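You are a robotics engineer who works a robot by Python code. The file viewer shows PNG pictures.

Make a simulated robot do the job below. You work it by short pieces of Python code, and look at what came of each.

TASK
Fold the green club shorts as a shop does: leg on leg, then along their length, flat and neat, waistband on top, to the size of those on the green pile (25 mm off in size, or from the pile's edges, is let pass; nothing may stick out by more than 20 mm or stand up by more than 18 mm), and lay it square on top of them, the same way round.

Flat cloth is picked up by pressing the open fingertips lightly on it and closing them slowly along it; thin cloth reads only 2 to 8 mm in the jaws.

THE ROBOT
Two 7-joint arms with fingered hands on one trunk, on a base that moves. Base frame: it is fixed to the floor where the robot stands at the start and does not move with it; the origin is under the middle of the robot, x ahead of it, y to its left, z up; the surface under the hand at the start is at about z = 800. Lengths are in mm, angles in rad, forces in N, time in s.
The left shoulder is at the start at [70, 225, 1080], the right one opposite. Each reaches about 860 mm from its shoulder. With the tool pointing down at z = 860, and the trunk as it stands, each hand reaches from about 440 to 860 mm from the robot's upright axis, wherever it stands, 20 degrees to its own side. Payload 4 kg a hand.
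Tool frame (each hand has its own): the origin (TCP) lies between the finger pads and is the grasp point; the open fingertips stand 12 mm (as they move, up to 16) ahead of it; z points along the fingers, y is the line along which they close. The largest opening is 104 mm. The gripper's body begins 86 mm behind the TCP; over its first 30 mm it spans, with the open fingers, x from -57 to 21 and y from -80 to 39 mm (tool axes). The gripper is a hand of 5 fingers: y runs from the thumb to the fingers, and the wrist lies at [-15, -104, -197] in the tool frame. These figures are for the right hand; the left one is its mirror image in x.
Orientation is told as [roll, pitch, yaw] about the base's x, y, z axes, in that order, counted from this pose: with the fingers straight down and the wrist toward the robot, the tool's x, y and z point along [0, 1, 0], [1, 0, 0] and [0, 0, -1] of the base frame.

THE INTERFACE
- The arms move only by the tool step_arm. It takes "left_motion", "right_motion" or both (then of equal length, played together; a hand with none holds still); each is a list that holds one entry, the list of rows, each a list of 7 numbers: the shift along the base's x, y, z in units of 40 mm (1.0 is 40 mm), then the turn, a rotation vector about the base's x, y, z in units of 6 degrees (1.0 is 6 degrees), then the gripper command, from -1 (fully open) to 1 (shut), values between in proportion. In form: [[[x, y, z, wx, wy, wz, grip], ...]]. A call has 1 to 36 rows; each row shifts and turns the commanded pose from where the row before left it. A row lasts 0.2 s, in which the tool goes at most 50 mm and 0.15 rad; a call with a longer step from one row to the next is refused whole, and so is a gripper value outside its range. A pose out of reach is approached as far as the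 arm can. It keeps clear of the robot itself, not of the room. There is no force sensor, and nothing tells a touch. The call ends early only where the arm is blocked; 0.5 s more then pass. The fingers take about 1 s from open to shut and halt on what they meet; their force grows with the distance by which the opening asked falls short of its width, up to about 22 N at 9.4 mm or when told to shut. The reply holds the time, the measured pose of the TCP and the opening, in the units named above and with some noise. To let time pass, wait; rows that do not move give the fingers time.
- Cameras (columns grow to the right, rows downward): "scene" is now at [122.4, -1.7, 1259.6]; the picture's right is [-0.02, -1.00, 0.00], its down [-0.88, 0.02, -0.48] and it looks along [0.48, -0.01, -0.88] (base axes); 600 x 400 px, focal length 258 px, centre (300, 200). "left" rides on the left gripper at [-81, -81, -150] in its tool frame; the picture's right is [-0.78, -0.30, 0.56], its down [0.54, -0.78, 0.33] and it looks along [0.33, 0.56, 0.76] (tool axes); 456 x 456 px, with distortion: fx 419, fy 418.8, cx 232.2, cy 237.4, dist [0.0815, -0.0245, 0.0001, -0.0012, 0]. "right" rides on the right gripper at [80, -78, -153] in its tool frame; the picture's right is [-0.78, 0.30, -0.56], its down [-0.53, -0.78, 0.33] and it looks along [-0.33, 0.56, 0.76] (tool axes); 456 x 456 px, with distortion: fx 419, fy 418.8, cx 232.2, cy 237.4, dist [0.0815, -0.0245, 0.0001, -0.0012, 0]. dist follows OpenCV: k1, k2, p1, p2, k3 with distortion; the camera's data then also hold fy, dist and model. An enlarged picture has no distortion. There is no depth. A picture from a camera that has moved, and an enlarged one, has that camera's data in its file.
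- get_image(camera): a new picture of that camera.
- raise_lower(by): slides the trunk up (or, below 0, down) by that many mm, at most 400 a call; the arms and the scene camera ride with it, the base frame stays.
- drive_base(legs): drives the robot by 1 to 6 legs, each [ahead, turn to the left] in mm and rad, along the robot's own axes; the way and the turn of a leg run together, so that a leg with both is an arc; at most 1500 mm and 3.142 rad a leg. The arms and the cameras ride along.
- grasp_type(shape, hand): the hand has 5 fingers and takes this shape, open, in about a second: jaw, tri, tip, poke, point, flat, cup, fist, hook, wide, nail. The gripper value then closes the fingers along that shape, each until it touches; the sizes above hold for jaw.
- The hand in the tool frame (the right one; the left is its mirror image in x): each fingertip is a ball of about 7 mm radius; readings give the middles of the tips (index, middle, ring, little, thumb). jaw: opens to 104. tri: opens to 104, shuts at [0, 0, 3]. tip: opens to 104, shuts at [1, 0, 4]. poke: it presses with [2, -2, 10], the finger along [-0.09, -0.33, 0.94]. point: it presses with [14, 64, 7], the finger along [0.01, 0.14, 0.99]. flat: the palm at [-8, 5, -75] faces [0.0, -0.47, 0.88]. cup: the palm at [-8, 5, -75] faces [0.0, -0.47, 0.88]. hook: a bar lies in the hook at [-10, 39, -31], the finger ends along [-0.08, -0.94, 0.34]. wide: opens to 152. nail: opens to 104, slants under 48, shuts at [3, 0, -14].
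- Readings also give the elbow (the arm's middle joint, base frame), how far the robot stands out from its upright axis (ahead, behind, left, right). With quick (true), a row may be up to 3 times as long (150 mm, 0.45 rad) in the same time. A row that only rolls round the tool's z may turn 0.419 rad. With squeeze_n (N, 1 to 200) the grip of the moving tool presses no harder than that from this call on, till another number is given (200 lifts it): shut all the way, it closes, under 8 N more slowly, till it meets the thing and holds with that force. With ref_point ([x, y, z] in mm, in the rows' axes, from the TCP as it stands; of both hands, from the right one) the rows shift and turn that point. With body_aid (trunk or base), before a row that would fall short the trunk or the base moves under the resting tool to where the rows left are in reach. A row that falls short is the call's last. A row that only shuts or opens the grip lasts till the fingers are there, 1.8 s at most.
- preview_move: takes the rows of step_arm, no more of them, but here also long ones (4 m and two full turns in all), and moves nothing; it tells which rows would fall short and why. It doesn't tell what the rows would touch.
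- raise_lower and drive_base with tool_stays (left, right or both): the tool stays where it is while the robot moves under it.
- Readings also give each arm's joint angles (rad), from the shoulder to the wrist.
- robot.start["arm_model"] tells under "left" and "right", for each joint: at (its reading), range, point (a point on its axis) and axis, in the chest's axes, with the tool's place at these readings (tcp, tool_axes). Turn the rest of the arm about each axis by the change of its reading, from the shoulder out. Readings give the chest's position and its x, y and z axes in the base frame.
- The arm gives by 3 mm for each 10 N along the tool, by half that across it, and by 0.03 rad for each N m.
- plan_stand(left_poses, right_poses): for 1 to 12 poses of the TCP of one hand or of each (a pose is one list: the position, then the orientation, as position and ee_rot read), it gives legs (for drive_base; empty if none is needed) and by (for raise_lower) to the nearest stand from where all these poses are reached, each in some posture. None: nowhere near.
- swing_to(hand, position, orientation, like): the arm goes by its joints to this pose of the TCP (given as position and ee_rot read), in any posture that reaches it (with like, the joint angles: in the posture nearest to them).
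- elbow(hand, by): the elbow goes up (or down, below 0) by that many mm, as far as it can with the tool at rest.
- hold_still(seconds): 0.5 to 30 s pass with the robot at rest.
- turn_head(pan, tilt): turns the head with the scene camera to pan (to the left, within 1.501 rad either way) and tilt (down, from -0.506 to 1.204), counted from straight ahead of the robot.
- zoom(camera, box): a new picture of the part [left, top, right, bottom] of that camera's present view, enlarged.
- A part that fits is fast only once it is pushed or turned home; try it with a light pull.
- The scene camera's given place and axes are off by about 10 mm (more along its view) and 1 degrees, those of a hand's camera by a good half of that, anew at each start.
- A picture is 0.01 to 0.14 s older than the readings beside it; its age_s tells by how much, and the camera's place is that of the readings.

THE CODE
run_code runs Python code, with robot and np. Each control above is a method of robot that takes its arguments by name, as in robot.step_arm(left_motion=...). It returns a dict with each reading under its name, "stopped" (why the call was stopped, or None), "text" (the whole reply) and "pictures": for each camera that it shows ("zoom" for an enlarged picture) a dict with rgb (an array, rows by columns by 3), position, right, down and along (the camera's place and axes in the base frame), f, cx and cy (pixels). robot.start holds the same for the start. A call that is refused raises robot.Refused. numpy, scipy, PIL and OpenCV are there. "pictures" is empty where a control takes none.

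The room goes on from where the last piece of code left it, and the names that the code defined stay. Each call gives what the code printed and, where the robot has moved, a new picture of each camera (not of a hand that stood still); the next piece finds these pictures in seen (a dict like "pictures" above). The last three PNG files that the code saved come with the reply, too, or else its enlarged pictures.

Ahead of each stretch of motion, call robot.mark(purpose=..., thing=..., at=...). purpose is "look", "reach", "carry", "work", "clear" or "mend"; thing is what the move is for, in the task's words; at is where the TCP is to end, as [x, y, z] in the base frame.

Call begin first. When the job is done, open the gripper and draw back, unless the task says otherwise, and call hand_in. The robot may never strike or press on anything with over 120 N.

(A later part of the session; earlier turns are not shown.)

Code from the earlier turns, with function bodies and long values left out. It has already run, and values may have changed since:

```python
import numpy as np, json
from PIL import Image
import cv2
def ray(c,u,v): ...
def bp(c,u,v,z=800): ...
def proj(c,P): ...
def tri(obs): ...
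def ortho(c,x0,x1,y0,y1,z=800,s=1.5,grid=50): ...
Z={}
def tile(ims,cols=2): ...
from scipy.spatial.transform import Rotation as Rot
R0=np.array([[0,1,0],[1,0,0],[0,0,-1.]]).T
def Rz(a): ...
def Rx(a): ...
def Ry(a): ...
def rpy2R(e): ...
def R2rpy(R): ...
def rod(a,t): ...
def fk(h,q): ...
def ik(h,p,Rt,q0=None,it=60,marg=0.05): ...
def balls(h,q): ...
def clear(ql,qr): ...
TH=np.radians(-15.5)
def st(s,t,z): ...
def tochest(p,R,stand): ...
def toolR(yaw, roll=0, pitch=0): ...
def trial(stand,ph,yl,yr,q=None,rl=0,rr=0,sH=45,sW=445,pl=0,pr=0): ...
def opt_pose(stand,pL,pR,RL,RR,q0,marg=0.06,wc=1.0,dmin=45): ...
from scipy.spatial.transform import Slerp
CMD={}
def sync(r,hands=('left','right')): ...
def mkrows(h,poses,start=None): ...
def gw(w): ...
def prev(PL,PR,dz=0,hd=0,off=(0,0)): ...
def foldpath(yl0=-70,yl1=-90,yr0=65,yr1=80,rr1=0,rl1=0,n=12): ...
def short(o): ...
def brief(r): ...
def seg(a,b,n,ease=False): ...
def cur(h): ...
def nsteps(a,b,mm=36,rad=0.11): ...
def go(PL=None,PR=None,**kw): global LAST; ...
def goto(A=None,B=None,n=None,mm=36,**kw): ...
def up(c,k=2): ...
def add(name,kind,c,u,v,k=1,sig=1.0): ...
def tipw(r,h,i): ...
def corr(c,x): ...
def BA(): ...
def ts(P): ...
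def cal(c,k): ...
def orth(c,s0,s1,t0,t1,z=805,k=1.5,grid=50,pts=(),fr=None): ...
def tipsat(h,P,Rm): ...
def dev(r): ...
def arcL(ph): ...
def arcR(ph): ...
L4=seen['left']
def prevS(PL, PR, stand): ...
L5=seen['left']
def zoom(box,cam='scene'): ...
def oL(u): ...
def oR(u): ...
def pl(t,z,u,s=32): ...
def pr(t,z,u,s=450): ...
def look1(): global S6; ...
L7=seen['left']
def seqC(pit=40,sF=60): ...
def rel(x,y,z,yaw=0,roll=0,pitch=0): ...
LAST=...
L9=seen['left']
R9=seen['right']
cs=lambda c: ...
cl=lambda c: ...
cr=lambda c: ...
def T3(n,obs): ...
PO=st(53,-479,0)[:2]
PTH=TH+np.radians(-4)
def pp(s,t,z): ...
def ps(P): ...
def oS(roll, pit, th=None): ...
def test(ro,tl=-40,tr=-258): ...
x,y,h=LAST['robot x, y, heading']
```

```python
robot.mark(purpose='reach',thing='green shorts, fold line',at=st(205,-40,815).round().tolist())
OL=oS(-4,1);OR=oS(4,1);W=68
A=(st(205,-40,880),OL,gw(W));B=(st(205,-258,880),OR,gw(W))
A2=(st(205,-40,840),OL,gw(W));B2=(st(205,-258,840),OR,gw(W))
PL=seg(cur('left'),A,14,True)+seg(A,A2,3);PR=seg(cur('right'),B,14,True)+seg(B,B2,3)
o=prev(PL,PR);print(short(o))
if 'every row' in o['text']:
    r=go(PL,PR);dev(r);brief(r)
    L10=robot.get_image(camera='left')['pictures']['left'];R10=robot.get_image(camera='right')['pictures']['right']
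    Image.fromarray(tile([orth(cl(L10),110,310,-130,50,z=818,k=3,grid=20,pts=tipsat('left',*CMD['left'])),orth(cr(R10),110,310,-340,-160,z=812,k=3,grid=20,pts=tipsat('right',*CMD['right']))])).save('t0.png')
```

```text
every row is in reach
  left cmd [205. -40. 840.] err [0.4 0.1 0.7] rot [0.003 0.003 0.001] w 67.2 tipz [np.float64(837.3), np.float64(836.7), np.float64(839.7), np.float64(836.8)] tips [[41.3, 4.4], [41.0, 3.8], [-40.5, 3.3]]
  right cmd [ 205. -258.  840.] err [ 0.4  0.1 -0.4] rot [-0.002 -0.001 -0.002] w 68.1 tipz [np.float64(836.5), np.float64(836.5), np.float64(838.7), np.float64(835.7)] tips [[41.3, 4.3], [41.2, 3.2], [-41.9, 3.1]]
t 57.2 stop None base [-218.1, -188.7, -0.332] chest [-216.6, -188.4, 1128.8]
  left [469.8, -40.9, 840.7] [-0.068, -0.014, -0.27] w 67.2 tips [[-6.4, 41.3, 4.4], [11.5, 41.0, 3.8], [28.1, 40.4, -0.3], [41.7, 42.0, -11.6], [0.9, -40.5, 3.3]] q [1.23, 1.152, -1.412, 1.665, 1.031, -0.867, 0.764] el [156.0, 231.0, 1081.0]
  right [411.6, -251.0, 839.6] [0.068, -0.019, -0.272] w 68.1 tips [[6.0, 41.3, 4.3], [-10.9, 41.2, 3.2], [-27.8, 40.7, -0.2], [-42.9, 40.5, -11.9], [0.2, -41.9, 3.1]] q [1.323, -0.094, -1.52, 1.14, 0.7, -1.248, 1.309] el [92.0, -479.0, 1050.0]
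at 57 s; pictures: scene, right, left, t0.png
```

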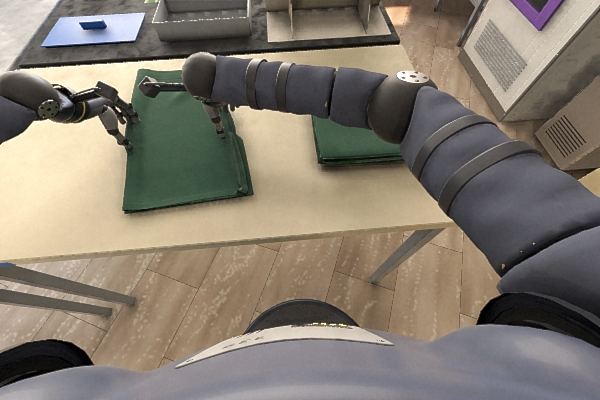

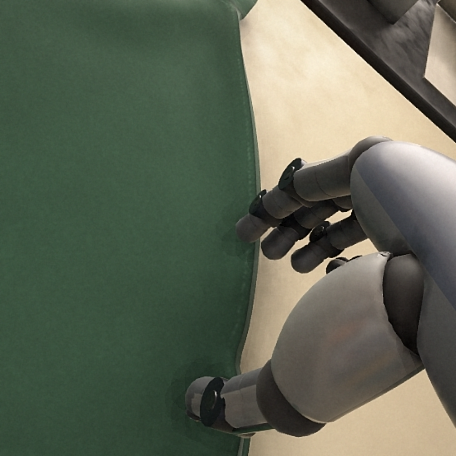

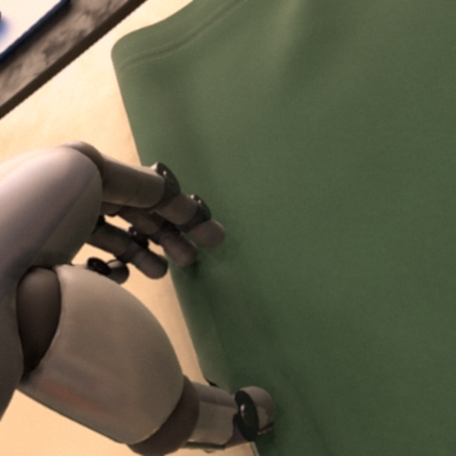

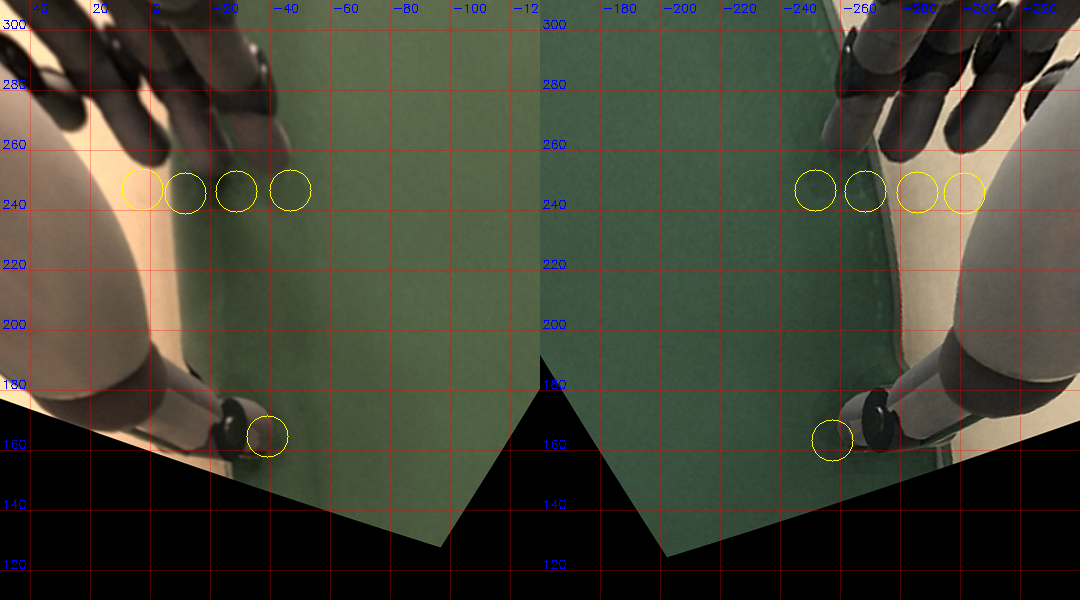

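```python
def dev(r):
    for h in('left','right'):
        print(' ',h,'cmd',ts(CMD[h][0]).round(1),'err',(ts(r[h+'_position'])-ts(CMD[h][0])).round(1),'rot',Rot.from_matrix(rpy2R(r[h+'_ee_rot'])@CMD[h][1].T).as_rotvec().round(3),'w',r[h+'_gripper_width'],'tipz',np.round([tipw(r,h,i)[2] for i in(0,1,2,4)],1),'tips',[r[h+'_fingertips'][i][1:] for i in(0,1,2,4)])
TL,TR=-44,-256
r=goto((st(205,TL,820),OL,gw(W)),(st(205,TR,820),OR,gw(W)),n=3);dev(r)
r=goto((st(205,TL,814),OL,gw(W)),(st(205,TR,814),OR,gw(W)),n=2);dev(r)
Za=zoom([110,100,290,220])
r=goto((st(205,TL,814),OL,gw(48)),(st(205,TR,814),OR,gw(48)),n=5);dev(r)
Zb=zoom([110,100,290,220])
Image.fromarray(tile([up(Za,1.3),up(Zb,1.3),orth(cs(Za),-30,280,-340,20,z=810,k=2.1,grid=20),orth(cs(Zb),-30,280,-340,20,z=810,k=2.1,grid=20)])).save('t0.png')
```

```text
left cmd [205. -44. 820.] err [-0.3  0.2  2.1] rot [ 0.004 -0.001 -0.   ] w 67.2 tipz [818.8 818.2 821.1 818.1] tips [[41.3, 4.4], [41.0, 3.8], [42.1, -0.2], [-40.5, 3.3]]
  right cmd [ 205. -256.  820.] err [-0.3  0.4  0. ] rot [-0.002 -0.001 -0.002] w 68.1 tipz [816.9 816.9 819.1 816.1] tips [[41.3, 4.3], [41.2, 3.2], [40.7, -0.2], [-41.9, 3.1]]
  left cmd [205. -44. 814.] err [-0.1 -0.1  2.4] rot [ 0.005 -0.001 -0.   ] w 67.5 tipz [813.1 812.9 815.3 812.4] tips [[41.3, 4.4], [41.0, 3.5], [41.1, -0.1], [-40.5, 3.3]]
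  right cmd [ 205. -256.  814.] err [-0.6  0.2  1.8] rot [-0.002  0.001 -0.002] w 67.8 tipz [812.6 812.6 814.8 812. ] tips [[41.3, 4.3], [41.2, 3.2], [40.7, -0.2], [-41.9, 3.1]]
  left cmd [205. -44. 814.] err [0.1 0.2 2.4] rot [ 0.004 -0.001 -0.   ] w 43.2 tipz [813.2 811.8 815.2 812.5] tips [[28.7, 4.1], [31.4, 4.5], [25.2, -0.2], [-28.3, 3.4]]
  right cmd [ 205. -256.  814.] err [-0.6  0.6  1.6] rot [-0.002  0.001 -0.002] w 44.1 tipz [813.2 811.6 814.  813. ] tips [[28.0, 3.3], [29.5, 3.8], [24.4, 0.1], [-29.3, 2.2]]
at 61 s; pictures: scene, right, left, t0.png
```

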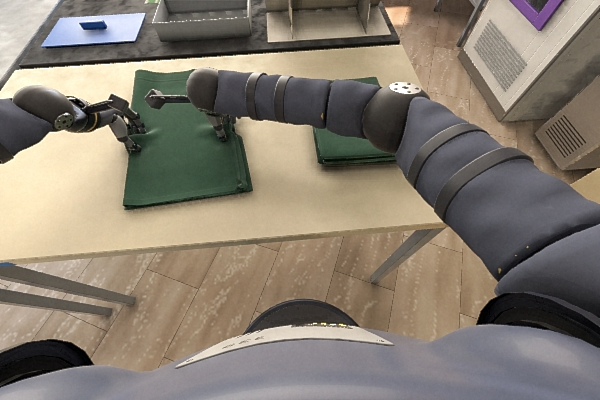

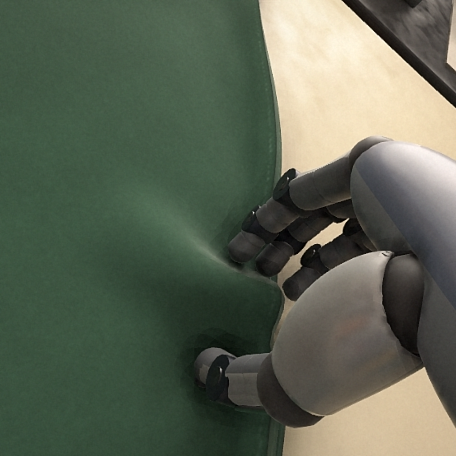

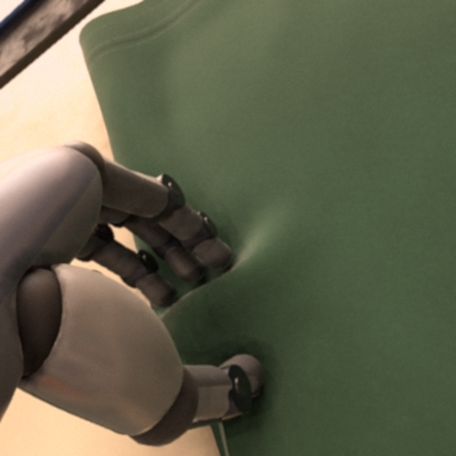

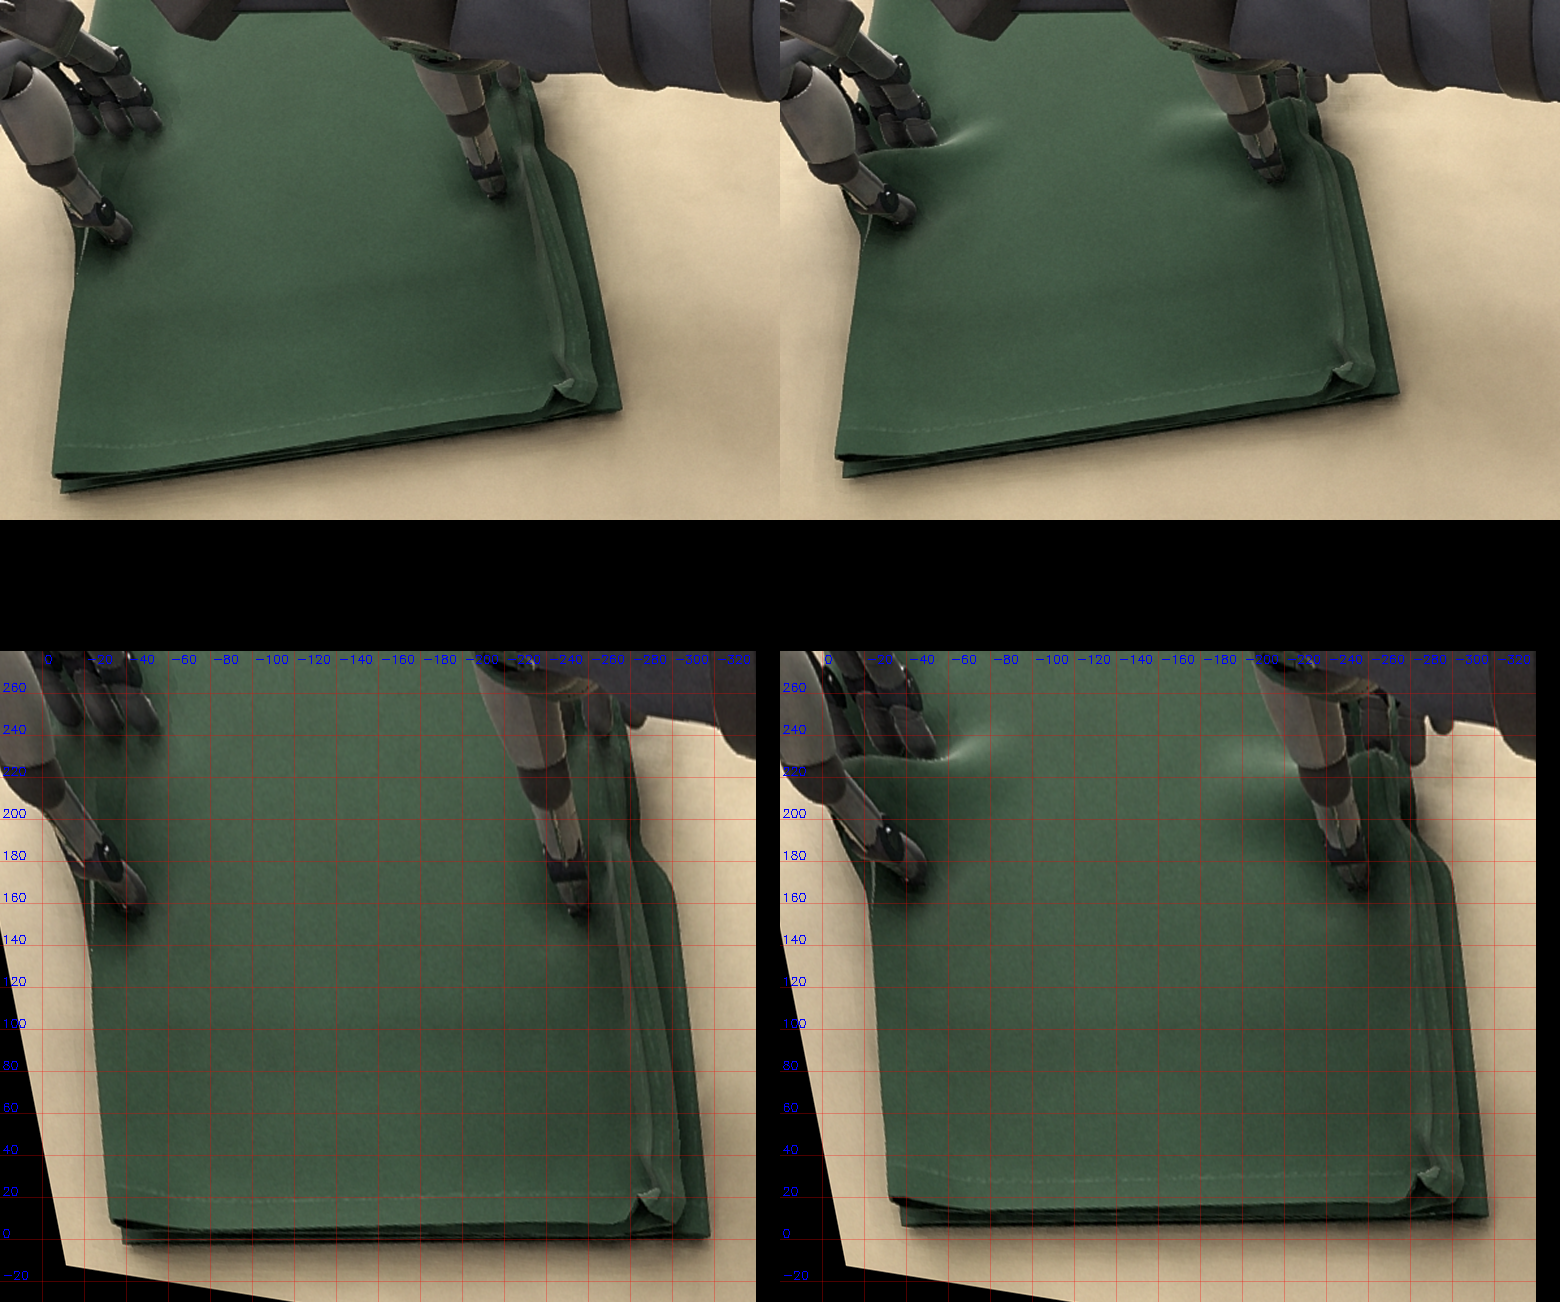

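```python
PL=seg(cur('left'),(st(205,TL,813),OL,1),12);PR=seg(cur('right'),(st(205,TR,813),OR,1),12)
r=go(PL+[PL[-1]]*2,PR+[PR[-1]]*2);dev(r)
Zb=zoom([110,100,290,220]);Zc=zoom([110,55,230,135])
Image.fromarray(tile([up(Zb,1.3),up(Zc,1.3),orth(cs(Zb),-30,280,-340,20,z=810,k=2.1,grid=20)])).save('t0.png')
```

```text
left cmd [205. -44. 813.] err [-0.   0.4  2.5] rot [ 0.004 -0.001 -0.   ] w 7.2 tipz [811.6 812.4 812.5 816. ] tips [[12.1, 4.6], [10.1, 2.5], [6.9, 1.3], [-2.7, -0.4]]
  right cmd [ 205. -256.  813.] err [0.1 0.5 3.2] rot [-0.004 -0.006 -0.002] w 8.4 tipz [813.1 811.3 814.8 814.7] tips [[11.7, 3.8], [13.5, 4.5], [7.1, -0.3], [-5.5, 1.5]]
at 64 s; pictures: scene, right, left, t0.png
```

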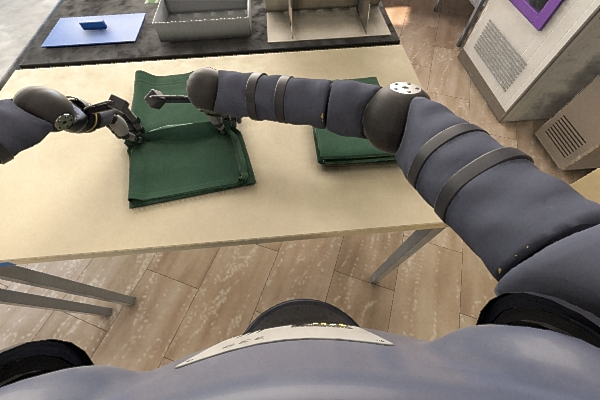

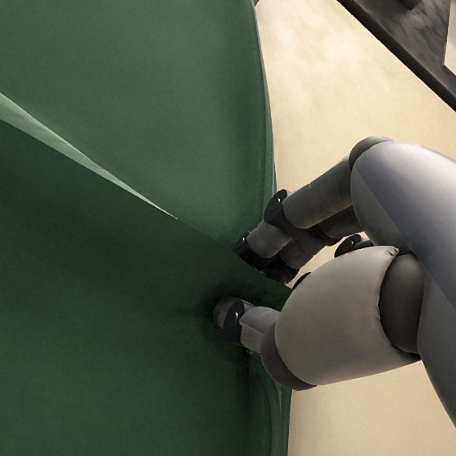

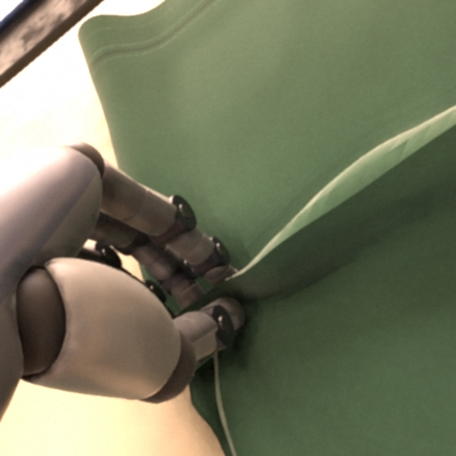

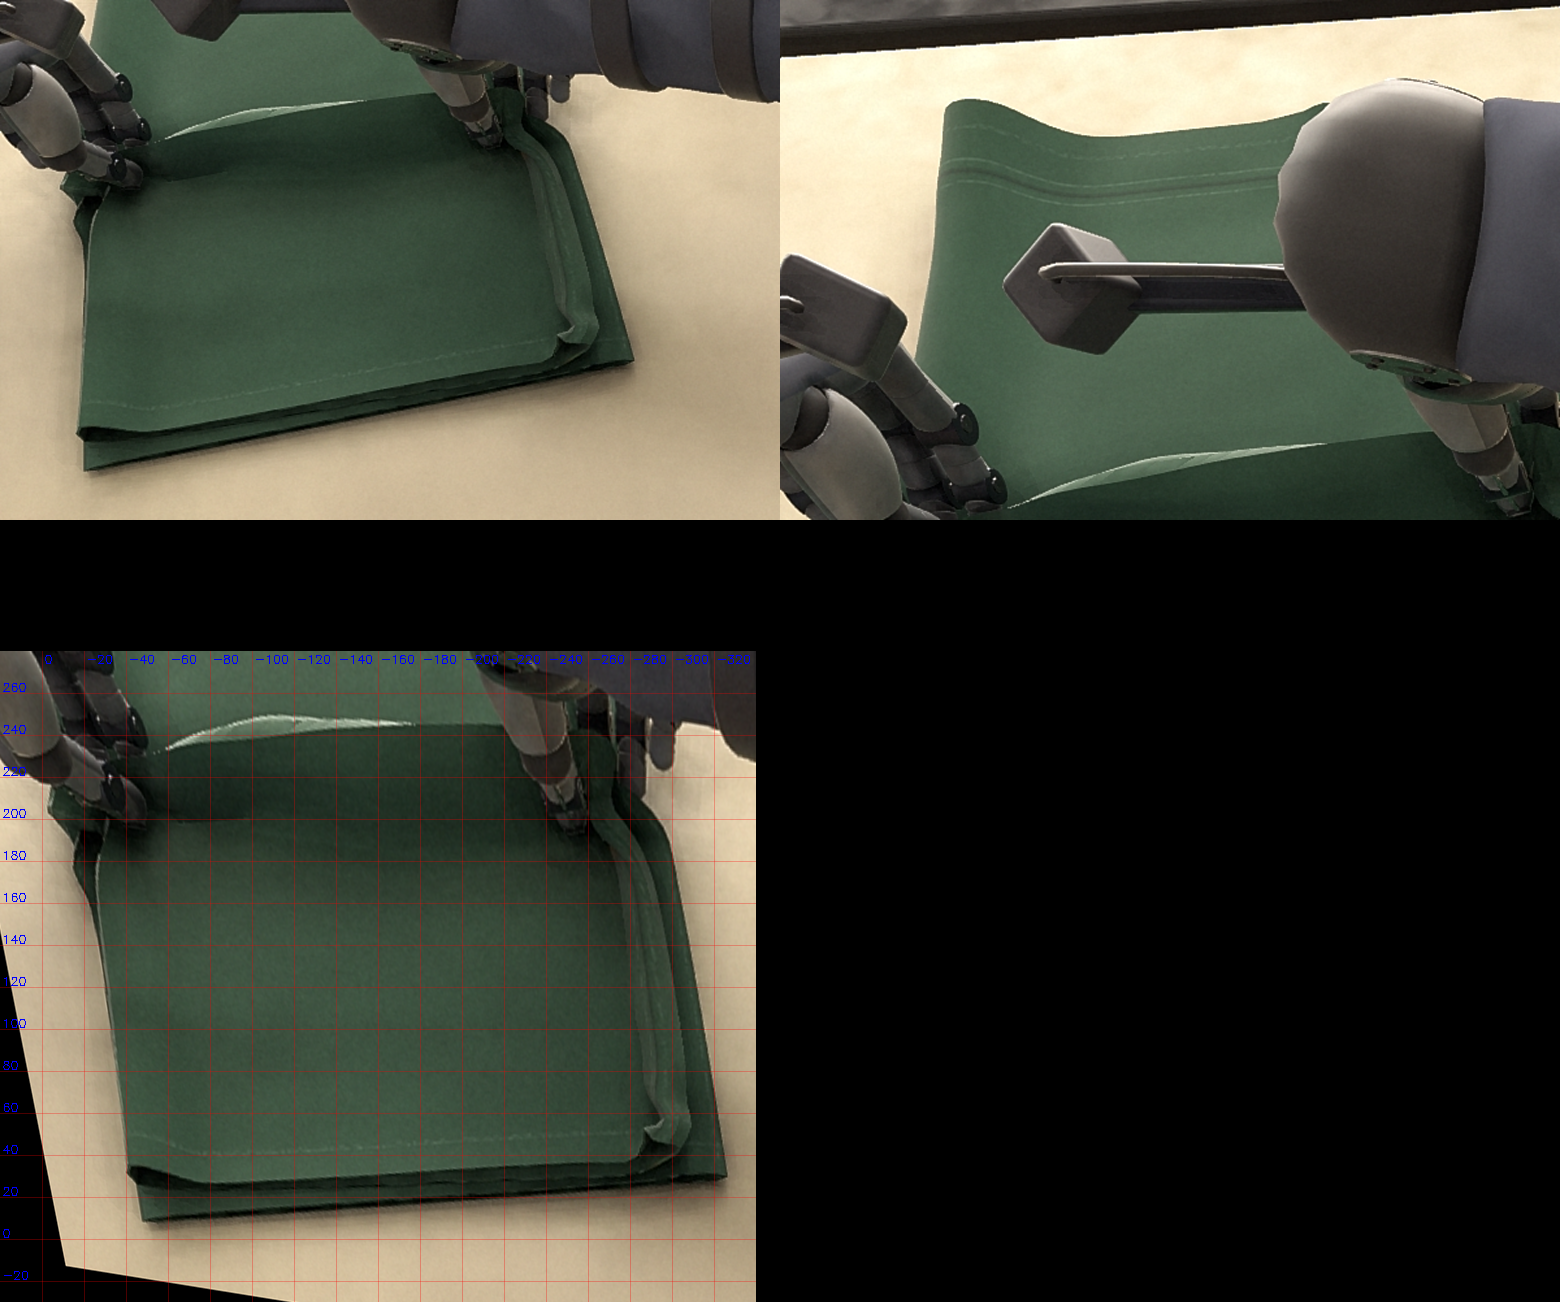

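```python
L11=seen['left'];R11=seen['right']
Zd=zoom([105,110,165,170])
Image.fromarray(tile([orth(cs(Z['sh']),200,520,-300,40,z=815,k=1.6,grid=20),orth(cs(Zc),200,520,-300,40,z=815,k=1.6,grid=20),orth(cl(L10),200,520,-300,40,z=815,k=1.6,grid=20),orth(cl(L11),200,520,-300,40,z=815,k=1.6,grid=20),orth(cr(R10),200,520,-300,40,z=815,k=1.6,grid=20),orth(cr(R11),200,520,-300,40,z=815,k=1.6,grid=20)])).save('t0.png')
Image.fromarray(tile([up(Zd,1.5),up(zoom([130,200,330,400],'left'),1.3)])).save('t1.png')
```

```text
at 64 s; pictures: t0.png, t1.png
```

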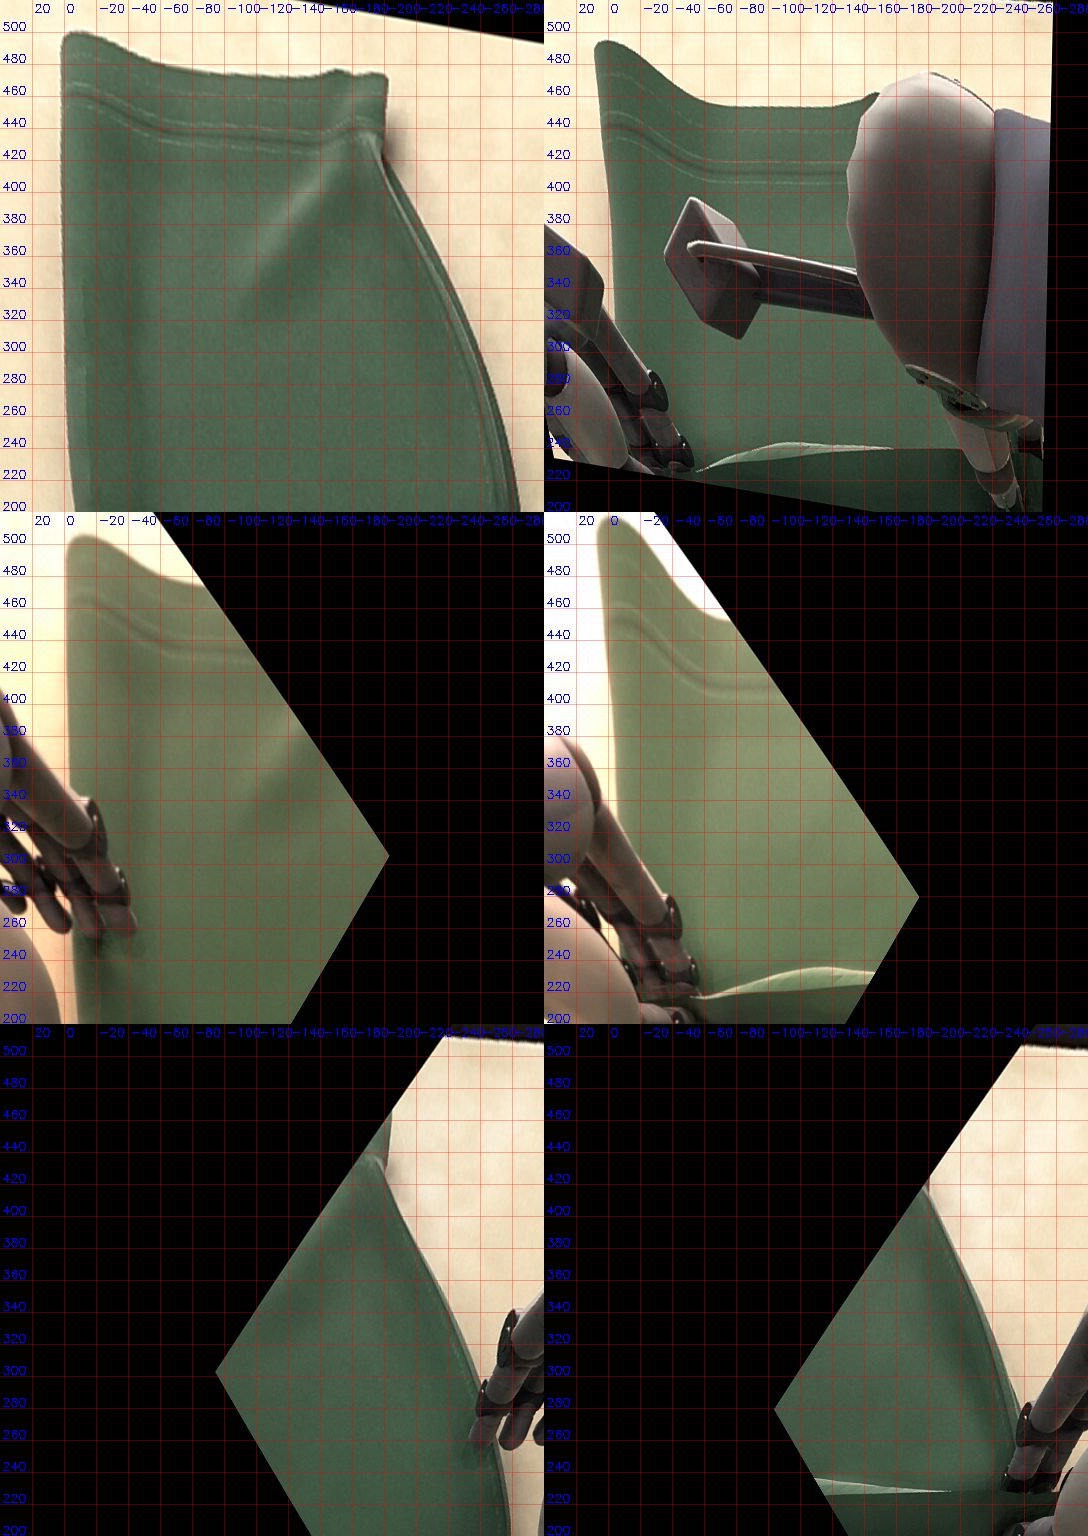

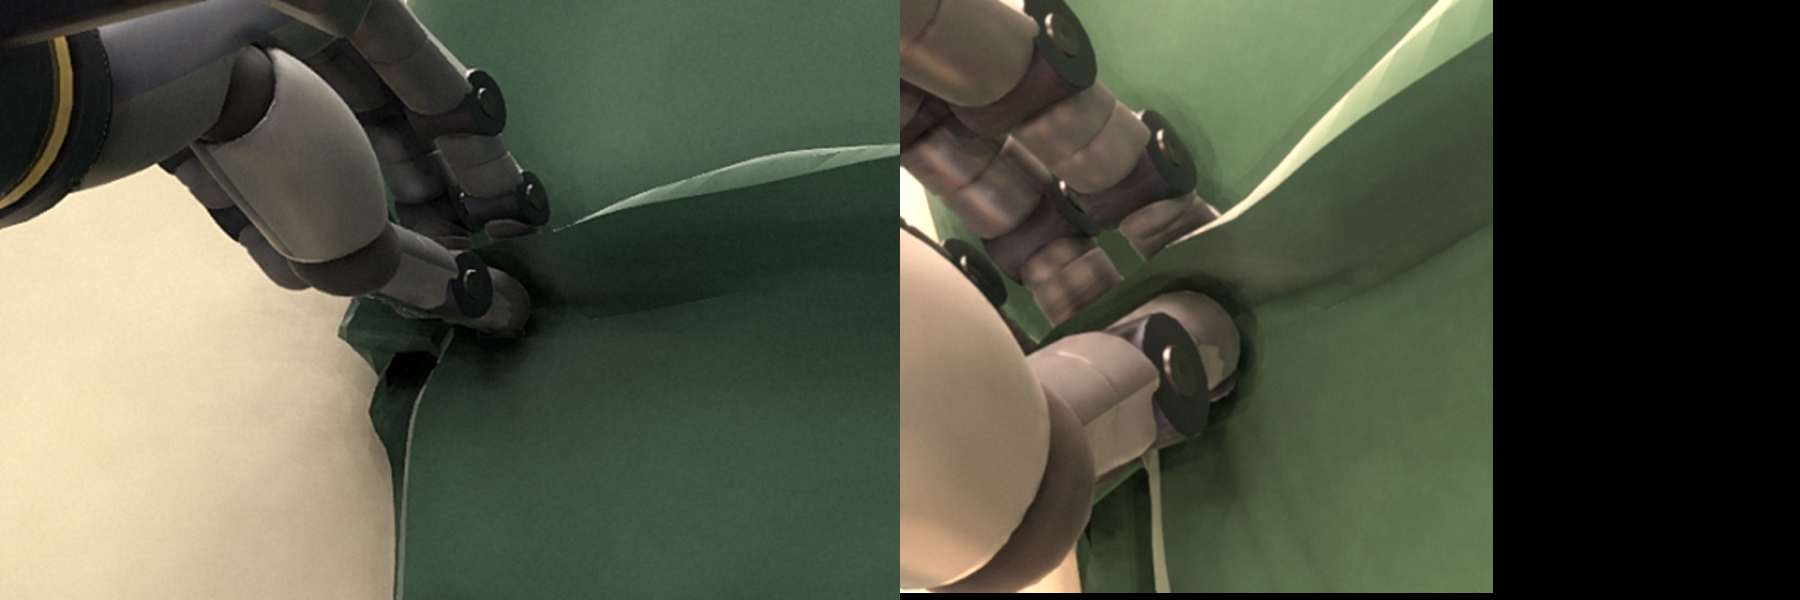

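```python
robot.mark(purpose='work',thing='green shorts, fold along their length',at=st(205,TL,1000).round().tolist())
def both(s,z,p,dt=0,ro=4,fr=st,th=None,g=1,dl=0): return (fr(s+dl,TL+dt,z),oS(-ro,p,th),g),(fr(s,TR+dt,z),oS(ro,p,th),g)
A,B=both(205,825,1);A2,B2=both(207,930,3)
r=go(seg(cur('left'),A,2)+seg(A,A2,6),seg(cur('right'),B,2)+seg(B,B2,6));dev(r)
Zb=zoom([80,70,290,210])
Image.fromarray(up(Zb,2)).save('t0.png')
```

```text
left cmd [207. -44. 930.] err [0.1 0.1 0. ] rot [-0.002  0.006  0.   ] w 4.2 tipz [926.2 927.  927.6 930.6] tips [[11.8, 5.0], [7.6, 2.5], [3.5, 0.6], [-2.3, -0.5]]
  right cmd [ 207. -256.  930.] err [ 0.3 -0.3  0. ] rot [ 0.     0.    -0.001] w 6.3 tipz [927.2 926.3 928.4 928.4] tips [[11.7, 3.8], [12.3, 3.7], [6.3, -0.1], [-5.5, 1.5]]
at 67 s; pictures: scene, right, left, t0.png
```

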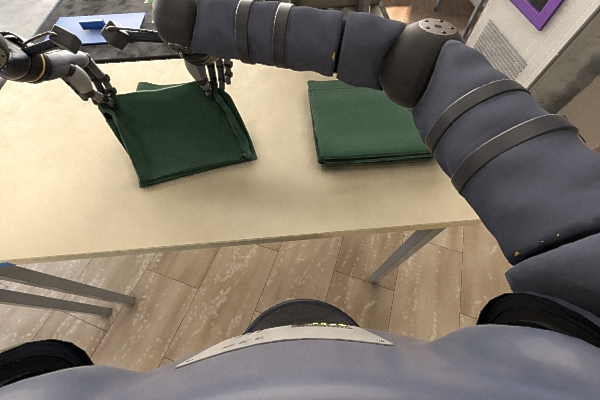

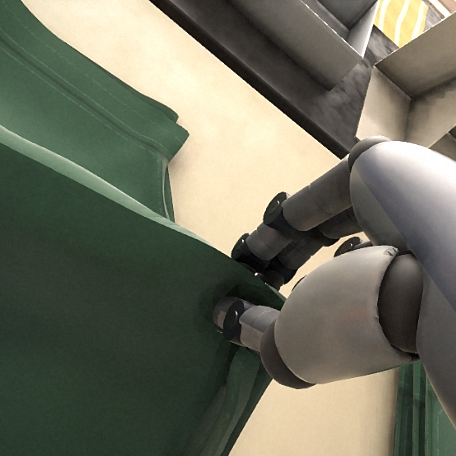

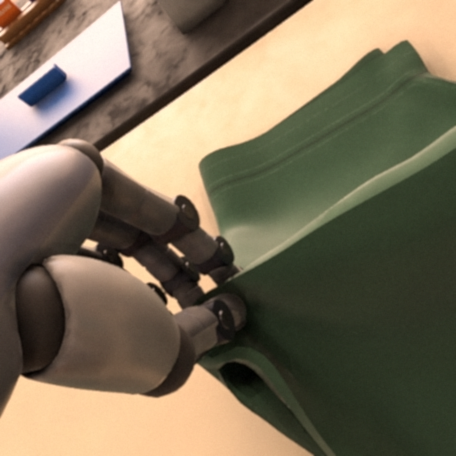

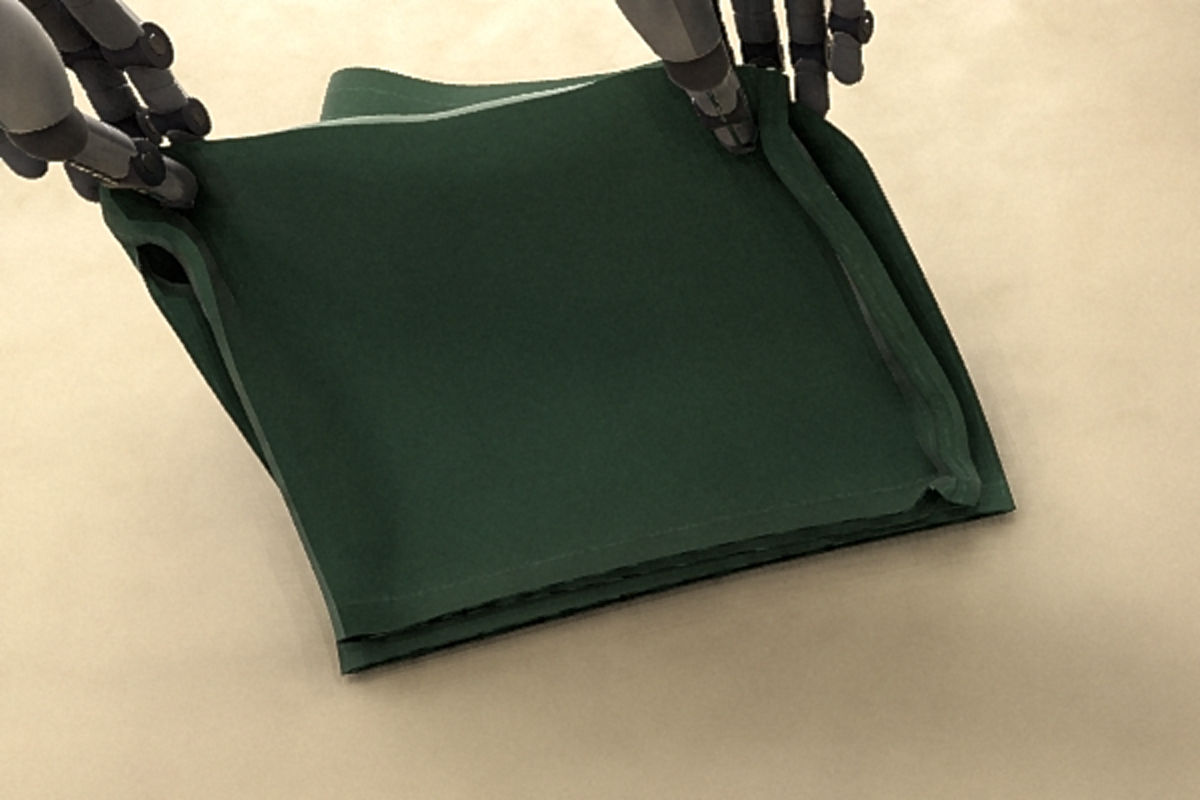

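```python
A,B=both(215,1125,14)
PL=seg(cur('left'),A,11,True);PR=seg(cur('right'),B,11,True)
o=prev(PL,PR);print(short(o))
if 'every row' in o['text']:
    robot.mark(purpose='work',thing='green shorts, fold along their length',at=A[0].round().tolist())
    r=go(PL,PR);dev(r);brief(r)
    Zb=zoom([20,0,320,200])
    Image.fromarray(up(Zb,2)).save('t0.png')
```

```text
every row is in reach
  left cmd [ 215.  -44. 1125.] err [0.3 0.2 0.1] rot [-0.002 -0.001 -0.001] w 3.9 tipz [1123.4 1123.3 1123.5 1125.2] tips [[12.1, 5.5], [7.1, 2.9], [3.5, 0.6], [-2.3, -0.5]]
  right cmd [ 215. -256. 1125.] err [-0.1 -0.4 -0.1] rot [-0.001  0.002 -0.002] w 4.2 tipz [1125.  1122.9 1125.  1122.2] tips [[11.8, 3.1], [11.8, 4.2], [5.4, -0.6], [-5.2, 1.6]]
t 69.7 stop None base [-218.1, -188.6, -0.332] chest [-216.2, -188.1, 1128.8]
  left [478.3, -47.3, 1125.1] [-0.072, -0.246, -0.271] w 3.9 tips [[-9.5, 12.1, 5.5], [10.5, 7.1, 2.9], [27.1, 3.5, 0.6], [42.6, 7.0, -11.9], [-2.7, -2.3, -0.5]] q [1.655, 1.15, -1.171, 1.716, 1.211, -1.265, 0.635] el [161.0, 230.0, 1149.0]
  right [421.1, -252.1, 1124.9] [0.068, -0.243, -0.272] w 4.2 tips [[4.6, 11.8, 3.1], [-11.5, 11.8, 4.2], [-27.3, 5.4, -0.6], [-43.1, 6.4, -12.4], [0.8, -5.2, 1.6]] q [1.911, -0.077, -1.518, 1.197, 1.056, -1.363, 1.29] el [82.0, -482.0, 1239.0]
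at 70 s; pictures: scene, right, left, t0.png
```

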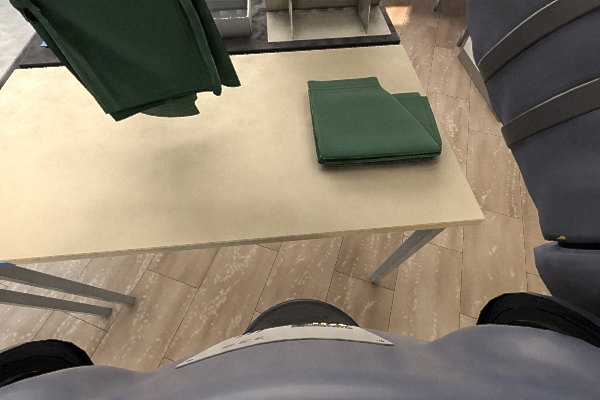

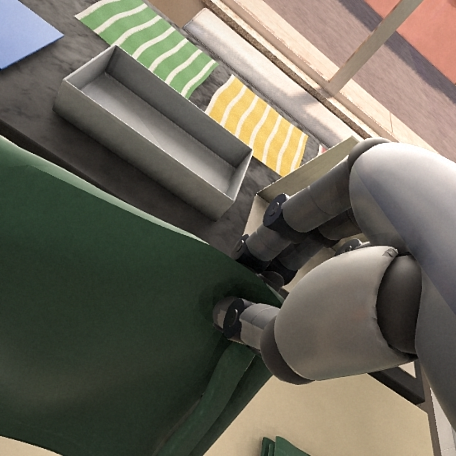

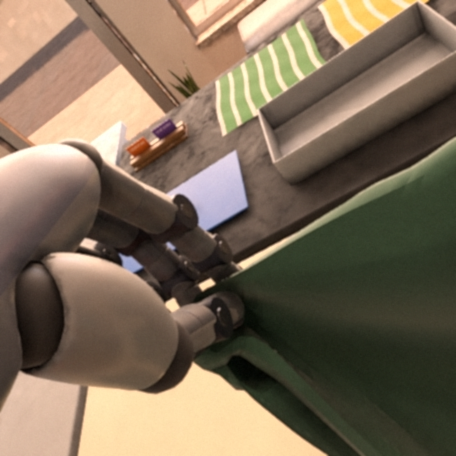

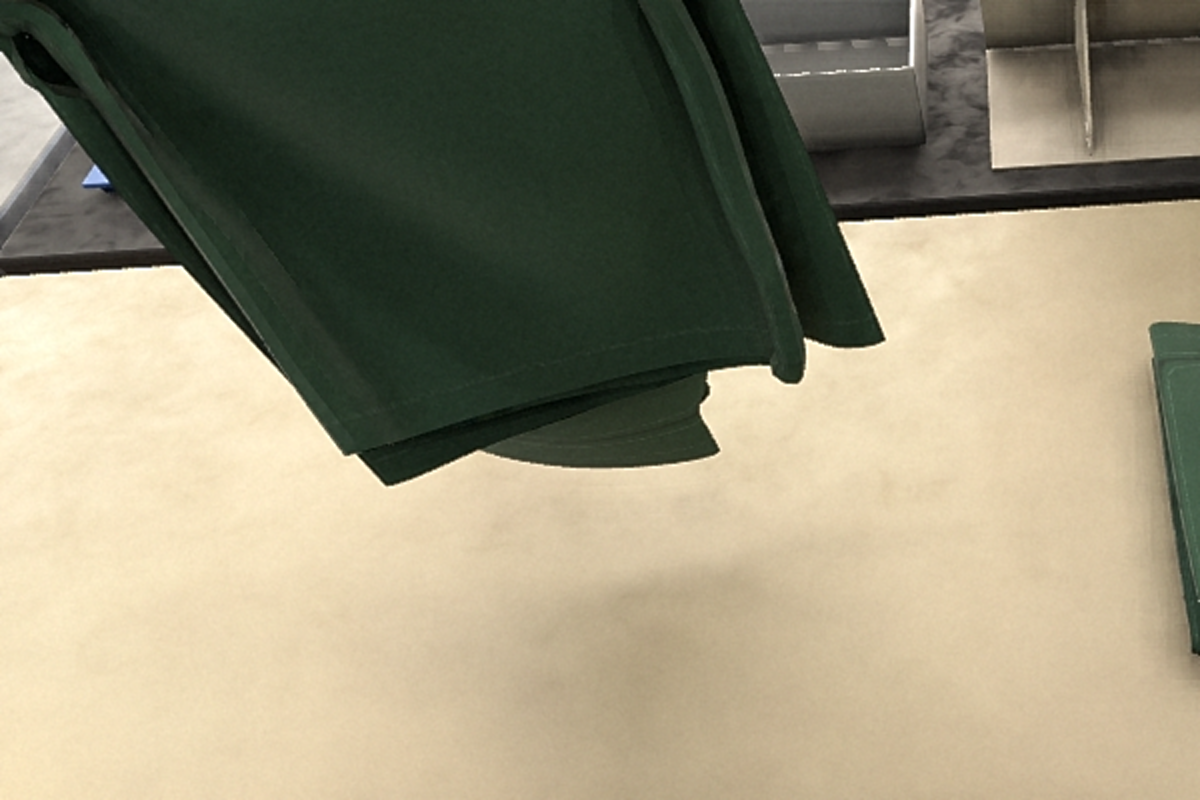

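```python
S12=seen['scene']
def front(c,s,t0,t1,z0,z1,k=2,grid=20,fr=st):
    zz=np.arange(z1,z0,-1/k);tt=np.arange(t1,t0,-1/k);Z_,T_=np.meshgrid(zz,tt,indexing='ij')
    o=fr(s,0,0);e=fr(s,1,0)-o
    P=o+T_.reshape(-1,1)*e+Z_.reshape(-1,1)*[0,0,1]
    uv=proj(c,P).reshape(Z_.shape+(2,)).astype(np.float32)-0.5
    im=cv2.remap(np.ascontiguousarray(c['rgb']),uv[...,0],uv[...,1],cv2.INTER_CUBIC)
    im=(255*(im/255.)**0.55).astype(np.uint8)
    for x in range(int(np.ceil(z0/grid)*grid),int(z1),grid):
        r_=int((z1-x)*k);im[r_:r_+1]=im[r_:r_+1]*0.7+np.array([255,0,0])*0.3;cv2.putText(im,str(x),(2,r_-2),0,0.4,(0,0,255),1)
    for y in range(int(np.ceil(t0/grid)*grid),int(t1),grid):
        r_=int((t1-y)*k);im[:,r_:r_+1]=im[:,r_:r_+1]*0.7+np.array([255,0,0])*0.3;cv2.putText(im,str(y),(r_+2,12),0,0.4,(0,0,255),1)
    return im
Image.fromarray(front(cs(Zb),215,-380,40,820,1160,k=2.6)).save('t0.png')
```

```text
at 70 s; pictures: t0.png
```

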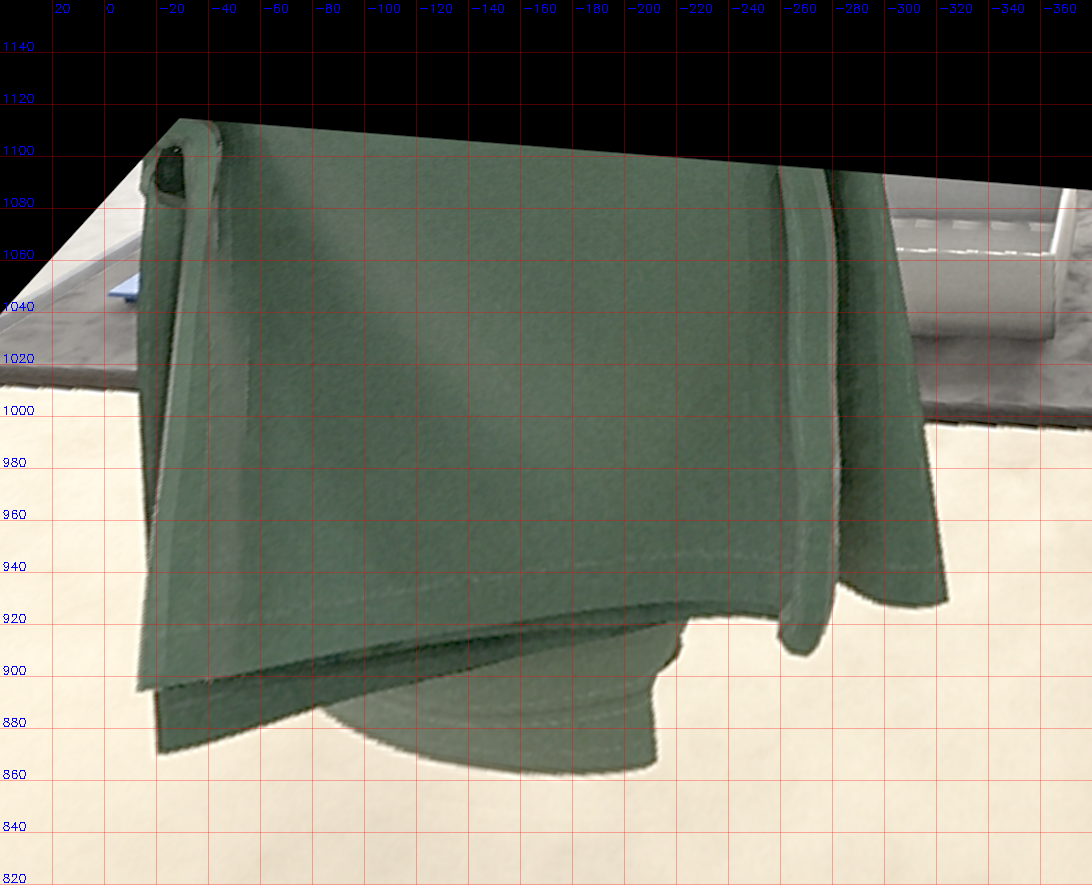

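```python
DT=10   # left TCP at t=-34 in the pile's frame
def bp2(s,z,p,dt=None,dl=0,g=1): return both(s,z,p,DT if dt is None else dt,4,pp,PTH,g,dl)
from scipy.interpolate import PchipInterpolator
def smooth(wps,ns):
    # wps: poses, the first is the present one; ns: rows per stretch
    T=np.r_[0,np.cumsum(ns)];tt=np.arange(1,T[-1]+1)
    P=PchipInterpolator(T,np.array([w[0] for w in wps]))(tt);Rs=Slerp(T,Rot.from_matrix([w[1] for w in wps]))(tt).as_matrix();G=np.interp(tt,T,[w[2] for w in wps])
    return [(P[i],Rs[i],G[i]) for i in range(len(tt))]
WP=[both(222,1130,15,-15),both(300,1140,20,-280),bp2(322,1120,24,14),bp2(318,1085,25),bp2(280,1038,27),bp2(195,1000,31)]
ns=[2,9,9,4,4,6]
PL=smooth([cur('left')]+[w[0] for w in WP],ns);PR=smooth([cur('right')]+[w[1] for w in WP],ns)
print(np.round([np.linalg.norm(a[0]-b[0]) for a,b in zip(PL[1:],PL)]),np.round([np.linalg.norm(a[0]-b[0]) for a,b in zip(PL,PR)]))
o=prev(PL,PR);print(short(o))
if 'every row' in o['text']:
    robot.mark(purpose='carry',thing='green shorts onto the green pile',at=bp2(22,866,45)[0][0].round().tolist())
    r=go(PL,PR);dev(r);brief(r)
    Zb=zoom([265,30,490,180]);Image.fromarray((255*(up(Zb,2)/255.)**0.7).astype(np.uint8)).save('t0.png')
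```

```text
[10. 16. 24. 29. 34. 36. 37. 36. 34. 30. 29. 31. 32. 32. 30. 26. 21. 14.  7.  6.  9. 10. 11. 12. 16. 17. 16. 14. 15. 15. 16. 16. 17.] [212. 212. 212. 212. 212. 212. 212. 212. 212. 212. 212. 212. 212. 212. 212. 212. 212. 212. 212. 212. 212. 212. 212. 212. 212. 212. 212. 212. 212. 212. 212. 212. 212. 212.]
left hand would fall short: row 19, 20 (row 19: the arm would meet the robot's body; short by 11.0 mm and 0.0 rad; another posture of the arm reaches the last pose; with
at 72 s; pictures: scene
```

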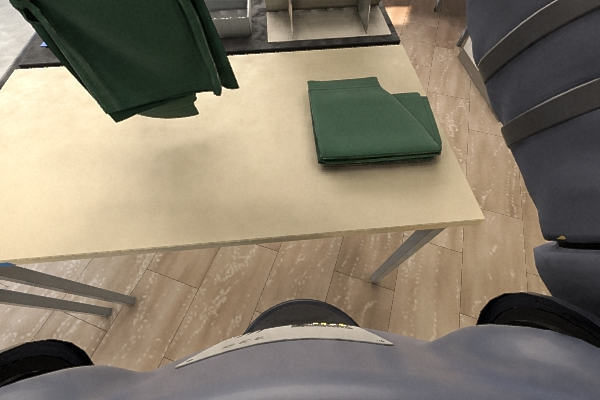

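```python
for s0,p0,z0 in[(305,28,1110),(300,32,1110),(290,32,1110)]:
    WP=[both(222,1128,16,-15),both(290,1128,24,-280),bp2(s0,z0,p0,14),bp2(s0-3,1078,p0),bp2(s0-35,1038,p0),bp2(190,1000,p0+3)]
    ns=[2,9,9,4,4,6]
    PL=smooth([cur('left')]+[w[0] for w in WP],ns);PR=smooth([cur('right')]+[w[1] for w in WP],ns)
    E=[bp2(100,935,38),bp2(22,866,45)]
    o=prev(PL+[e[0] for e in E],PR+[e[1] for e in E]);print(s0,p0,short(o))
    if 'every row' in o['text']:
        robot.mark(purpose='carry',thing='green shorts onto the green pile',at=bp2(22,866,45)[0][0].round().tolist())
        r=go(PL,PR);dev(r);brief(r)
        Zb=zoom([265,30,490,180]);Image.fromarray((255*(up(Zb,2)/255.)**0.7).astype(np.uint8)).save('t0.png')
        break
```

```text
305 28 every row is in reach
  left cmd [ 240.2 -526.2 1000. ] err [-0.1 -0.7 -0. ] rot [-0.002 -0.001 -0.003] w 1.5 tipz [1002.5 1000.  1000.2  999.1] tips [[12.9, 5.4], [6.0, 2.9], [3.2, -0.2], [-1.5, 0.3]]
  right cmd [ 225.4 -737.7 1000. ] err [ 0.  -0.9  0.3] rot [ 0.     0.005 -0.001] w 3.6 tipz [1003.8 1001.7 1000.3  995.6] tips [[11.9, 3.6], [11.7, 4.6], [3.9, 0.4], [-5.8, 2.1]]
t 79.0 stop None base [-218.1, -188.6, -0.332] chest [-216.8, -188.9, 1130.0]
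  left [373.1, -519.4, 1000.0] [-0.072, -0.543, -0.342] w 1.5 tips [[-7.6, 12.9, 5.4], [10.8, 6.0, 2.9], [26.7, 3.2, -0.2], [42.9, 5.1, -12.6], [-2.8, -1.5, 0.3]] q [1.539, 0.023, -1.581, 1.414, 0.358, -1.333, 1.557] el [231.0, -118.0, 1119.0]
  right [302.4, -719.5, 1000.3] [0.068, -0.536, -0.34] w 3.6 tips [[8.1, 11.9, 3.6], [-10.6, 11.7, 4.6], [-27.9, 3.9, 0.4], [-41.9, 5.8, -11.4], [1.7, -5.8, 2.1]] q [1.466, 1.189, -1.485, 1.815, 0.602, -0.677, 1.107] el [-189.0, -752.0, 1117.0]
at 79 s; pictures: scene, right, left, t0.png
```

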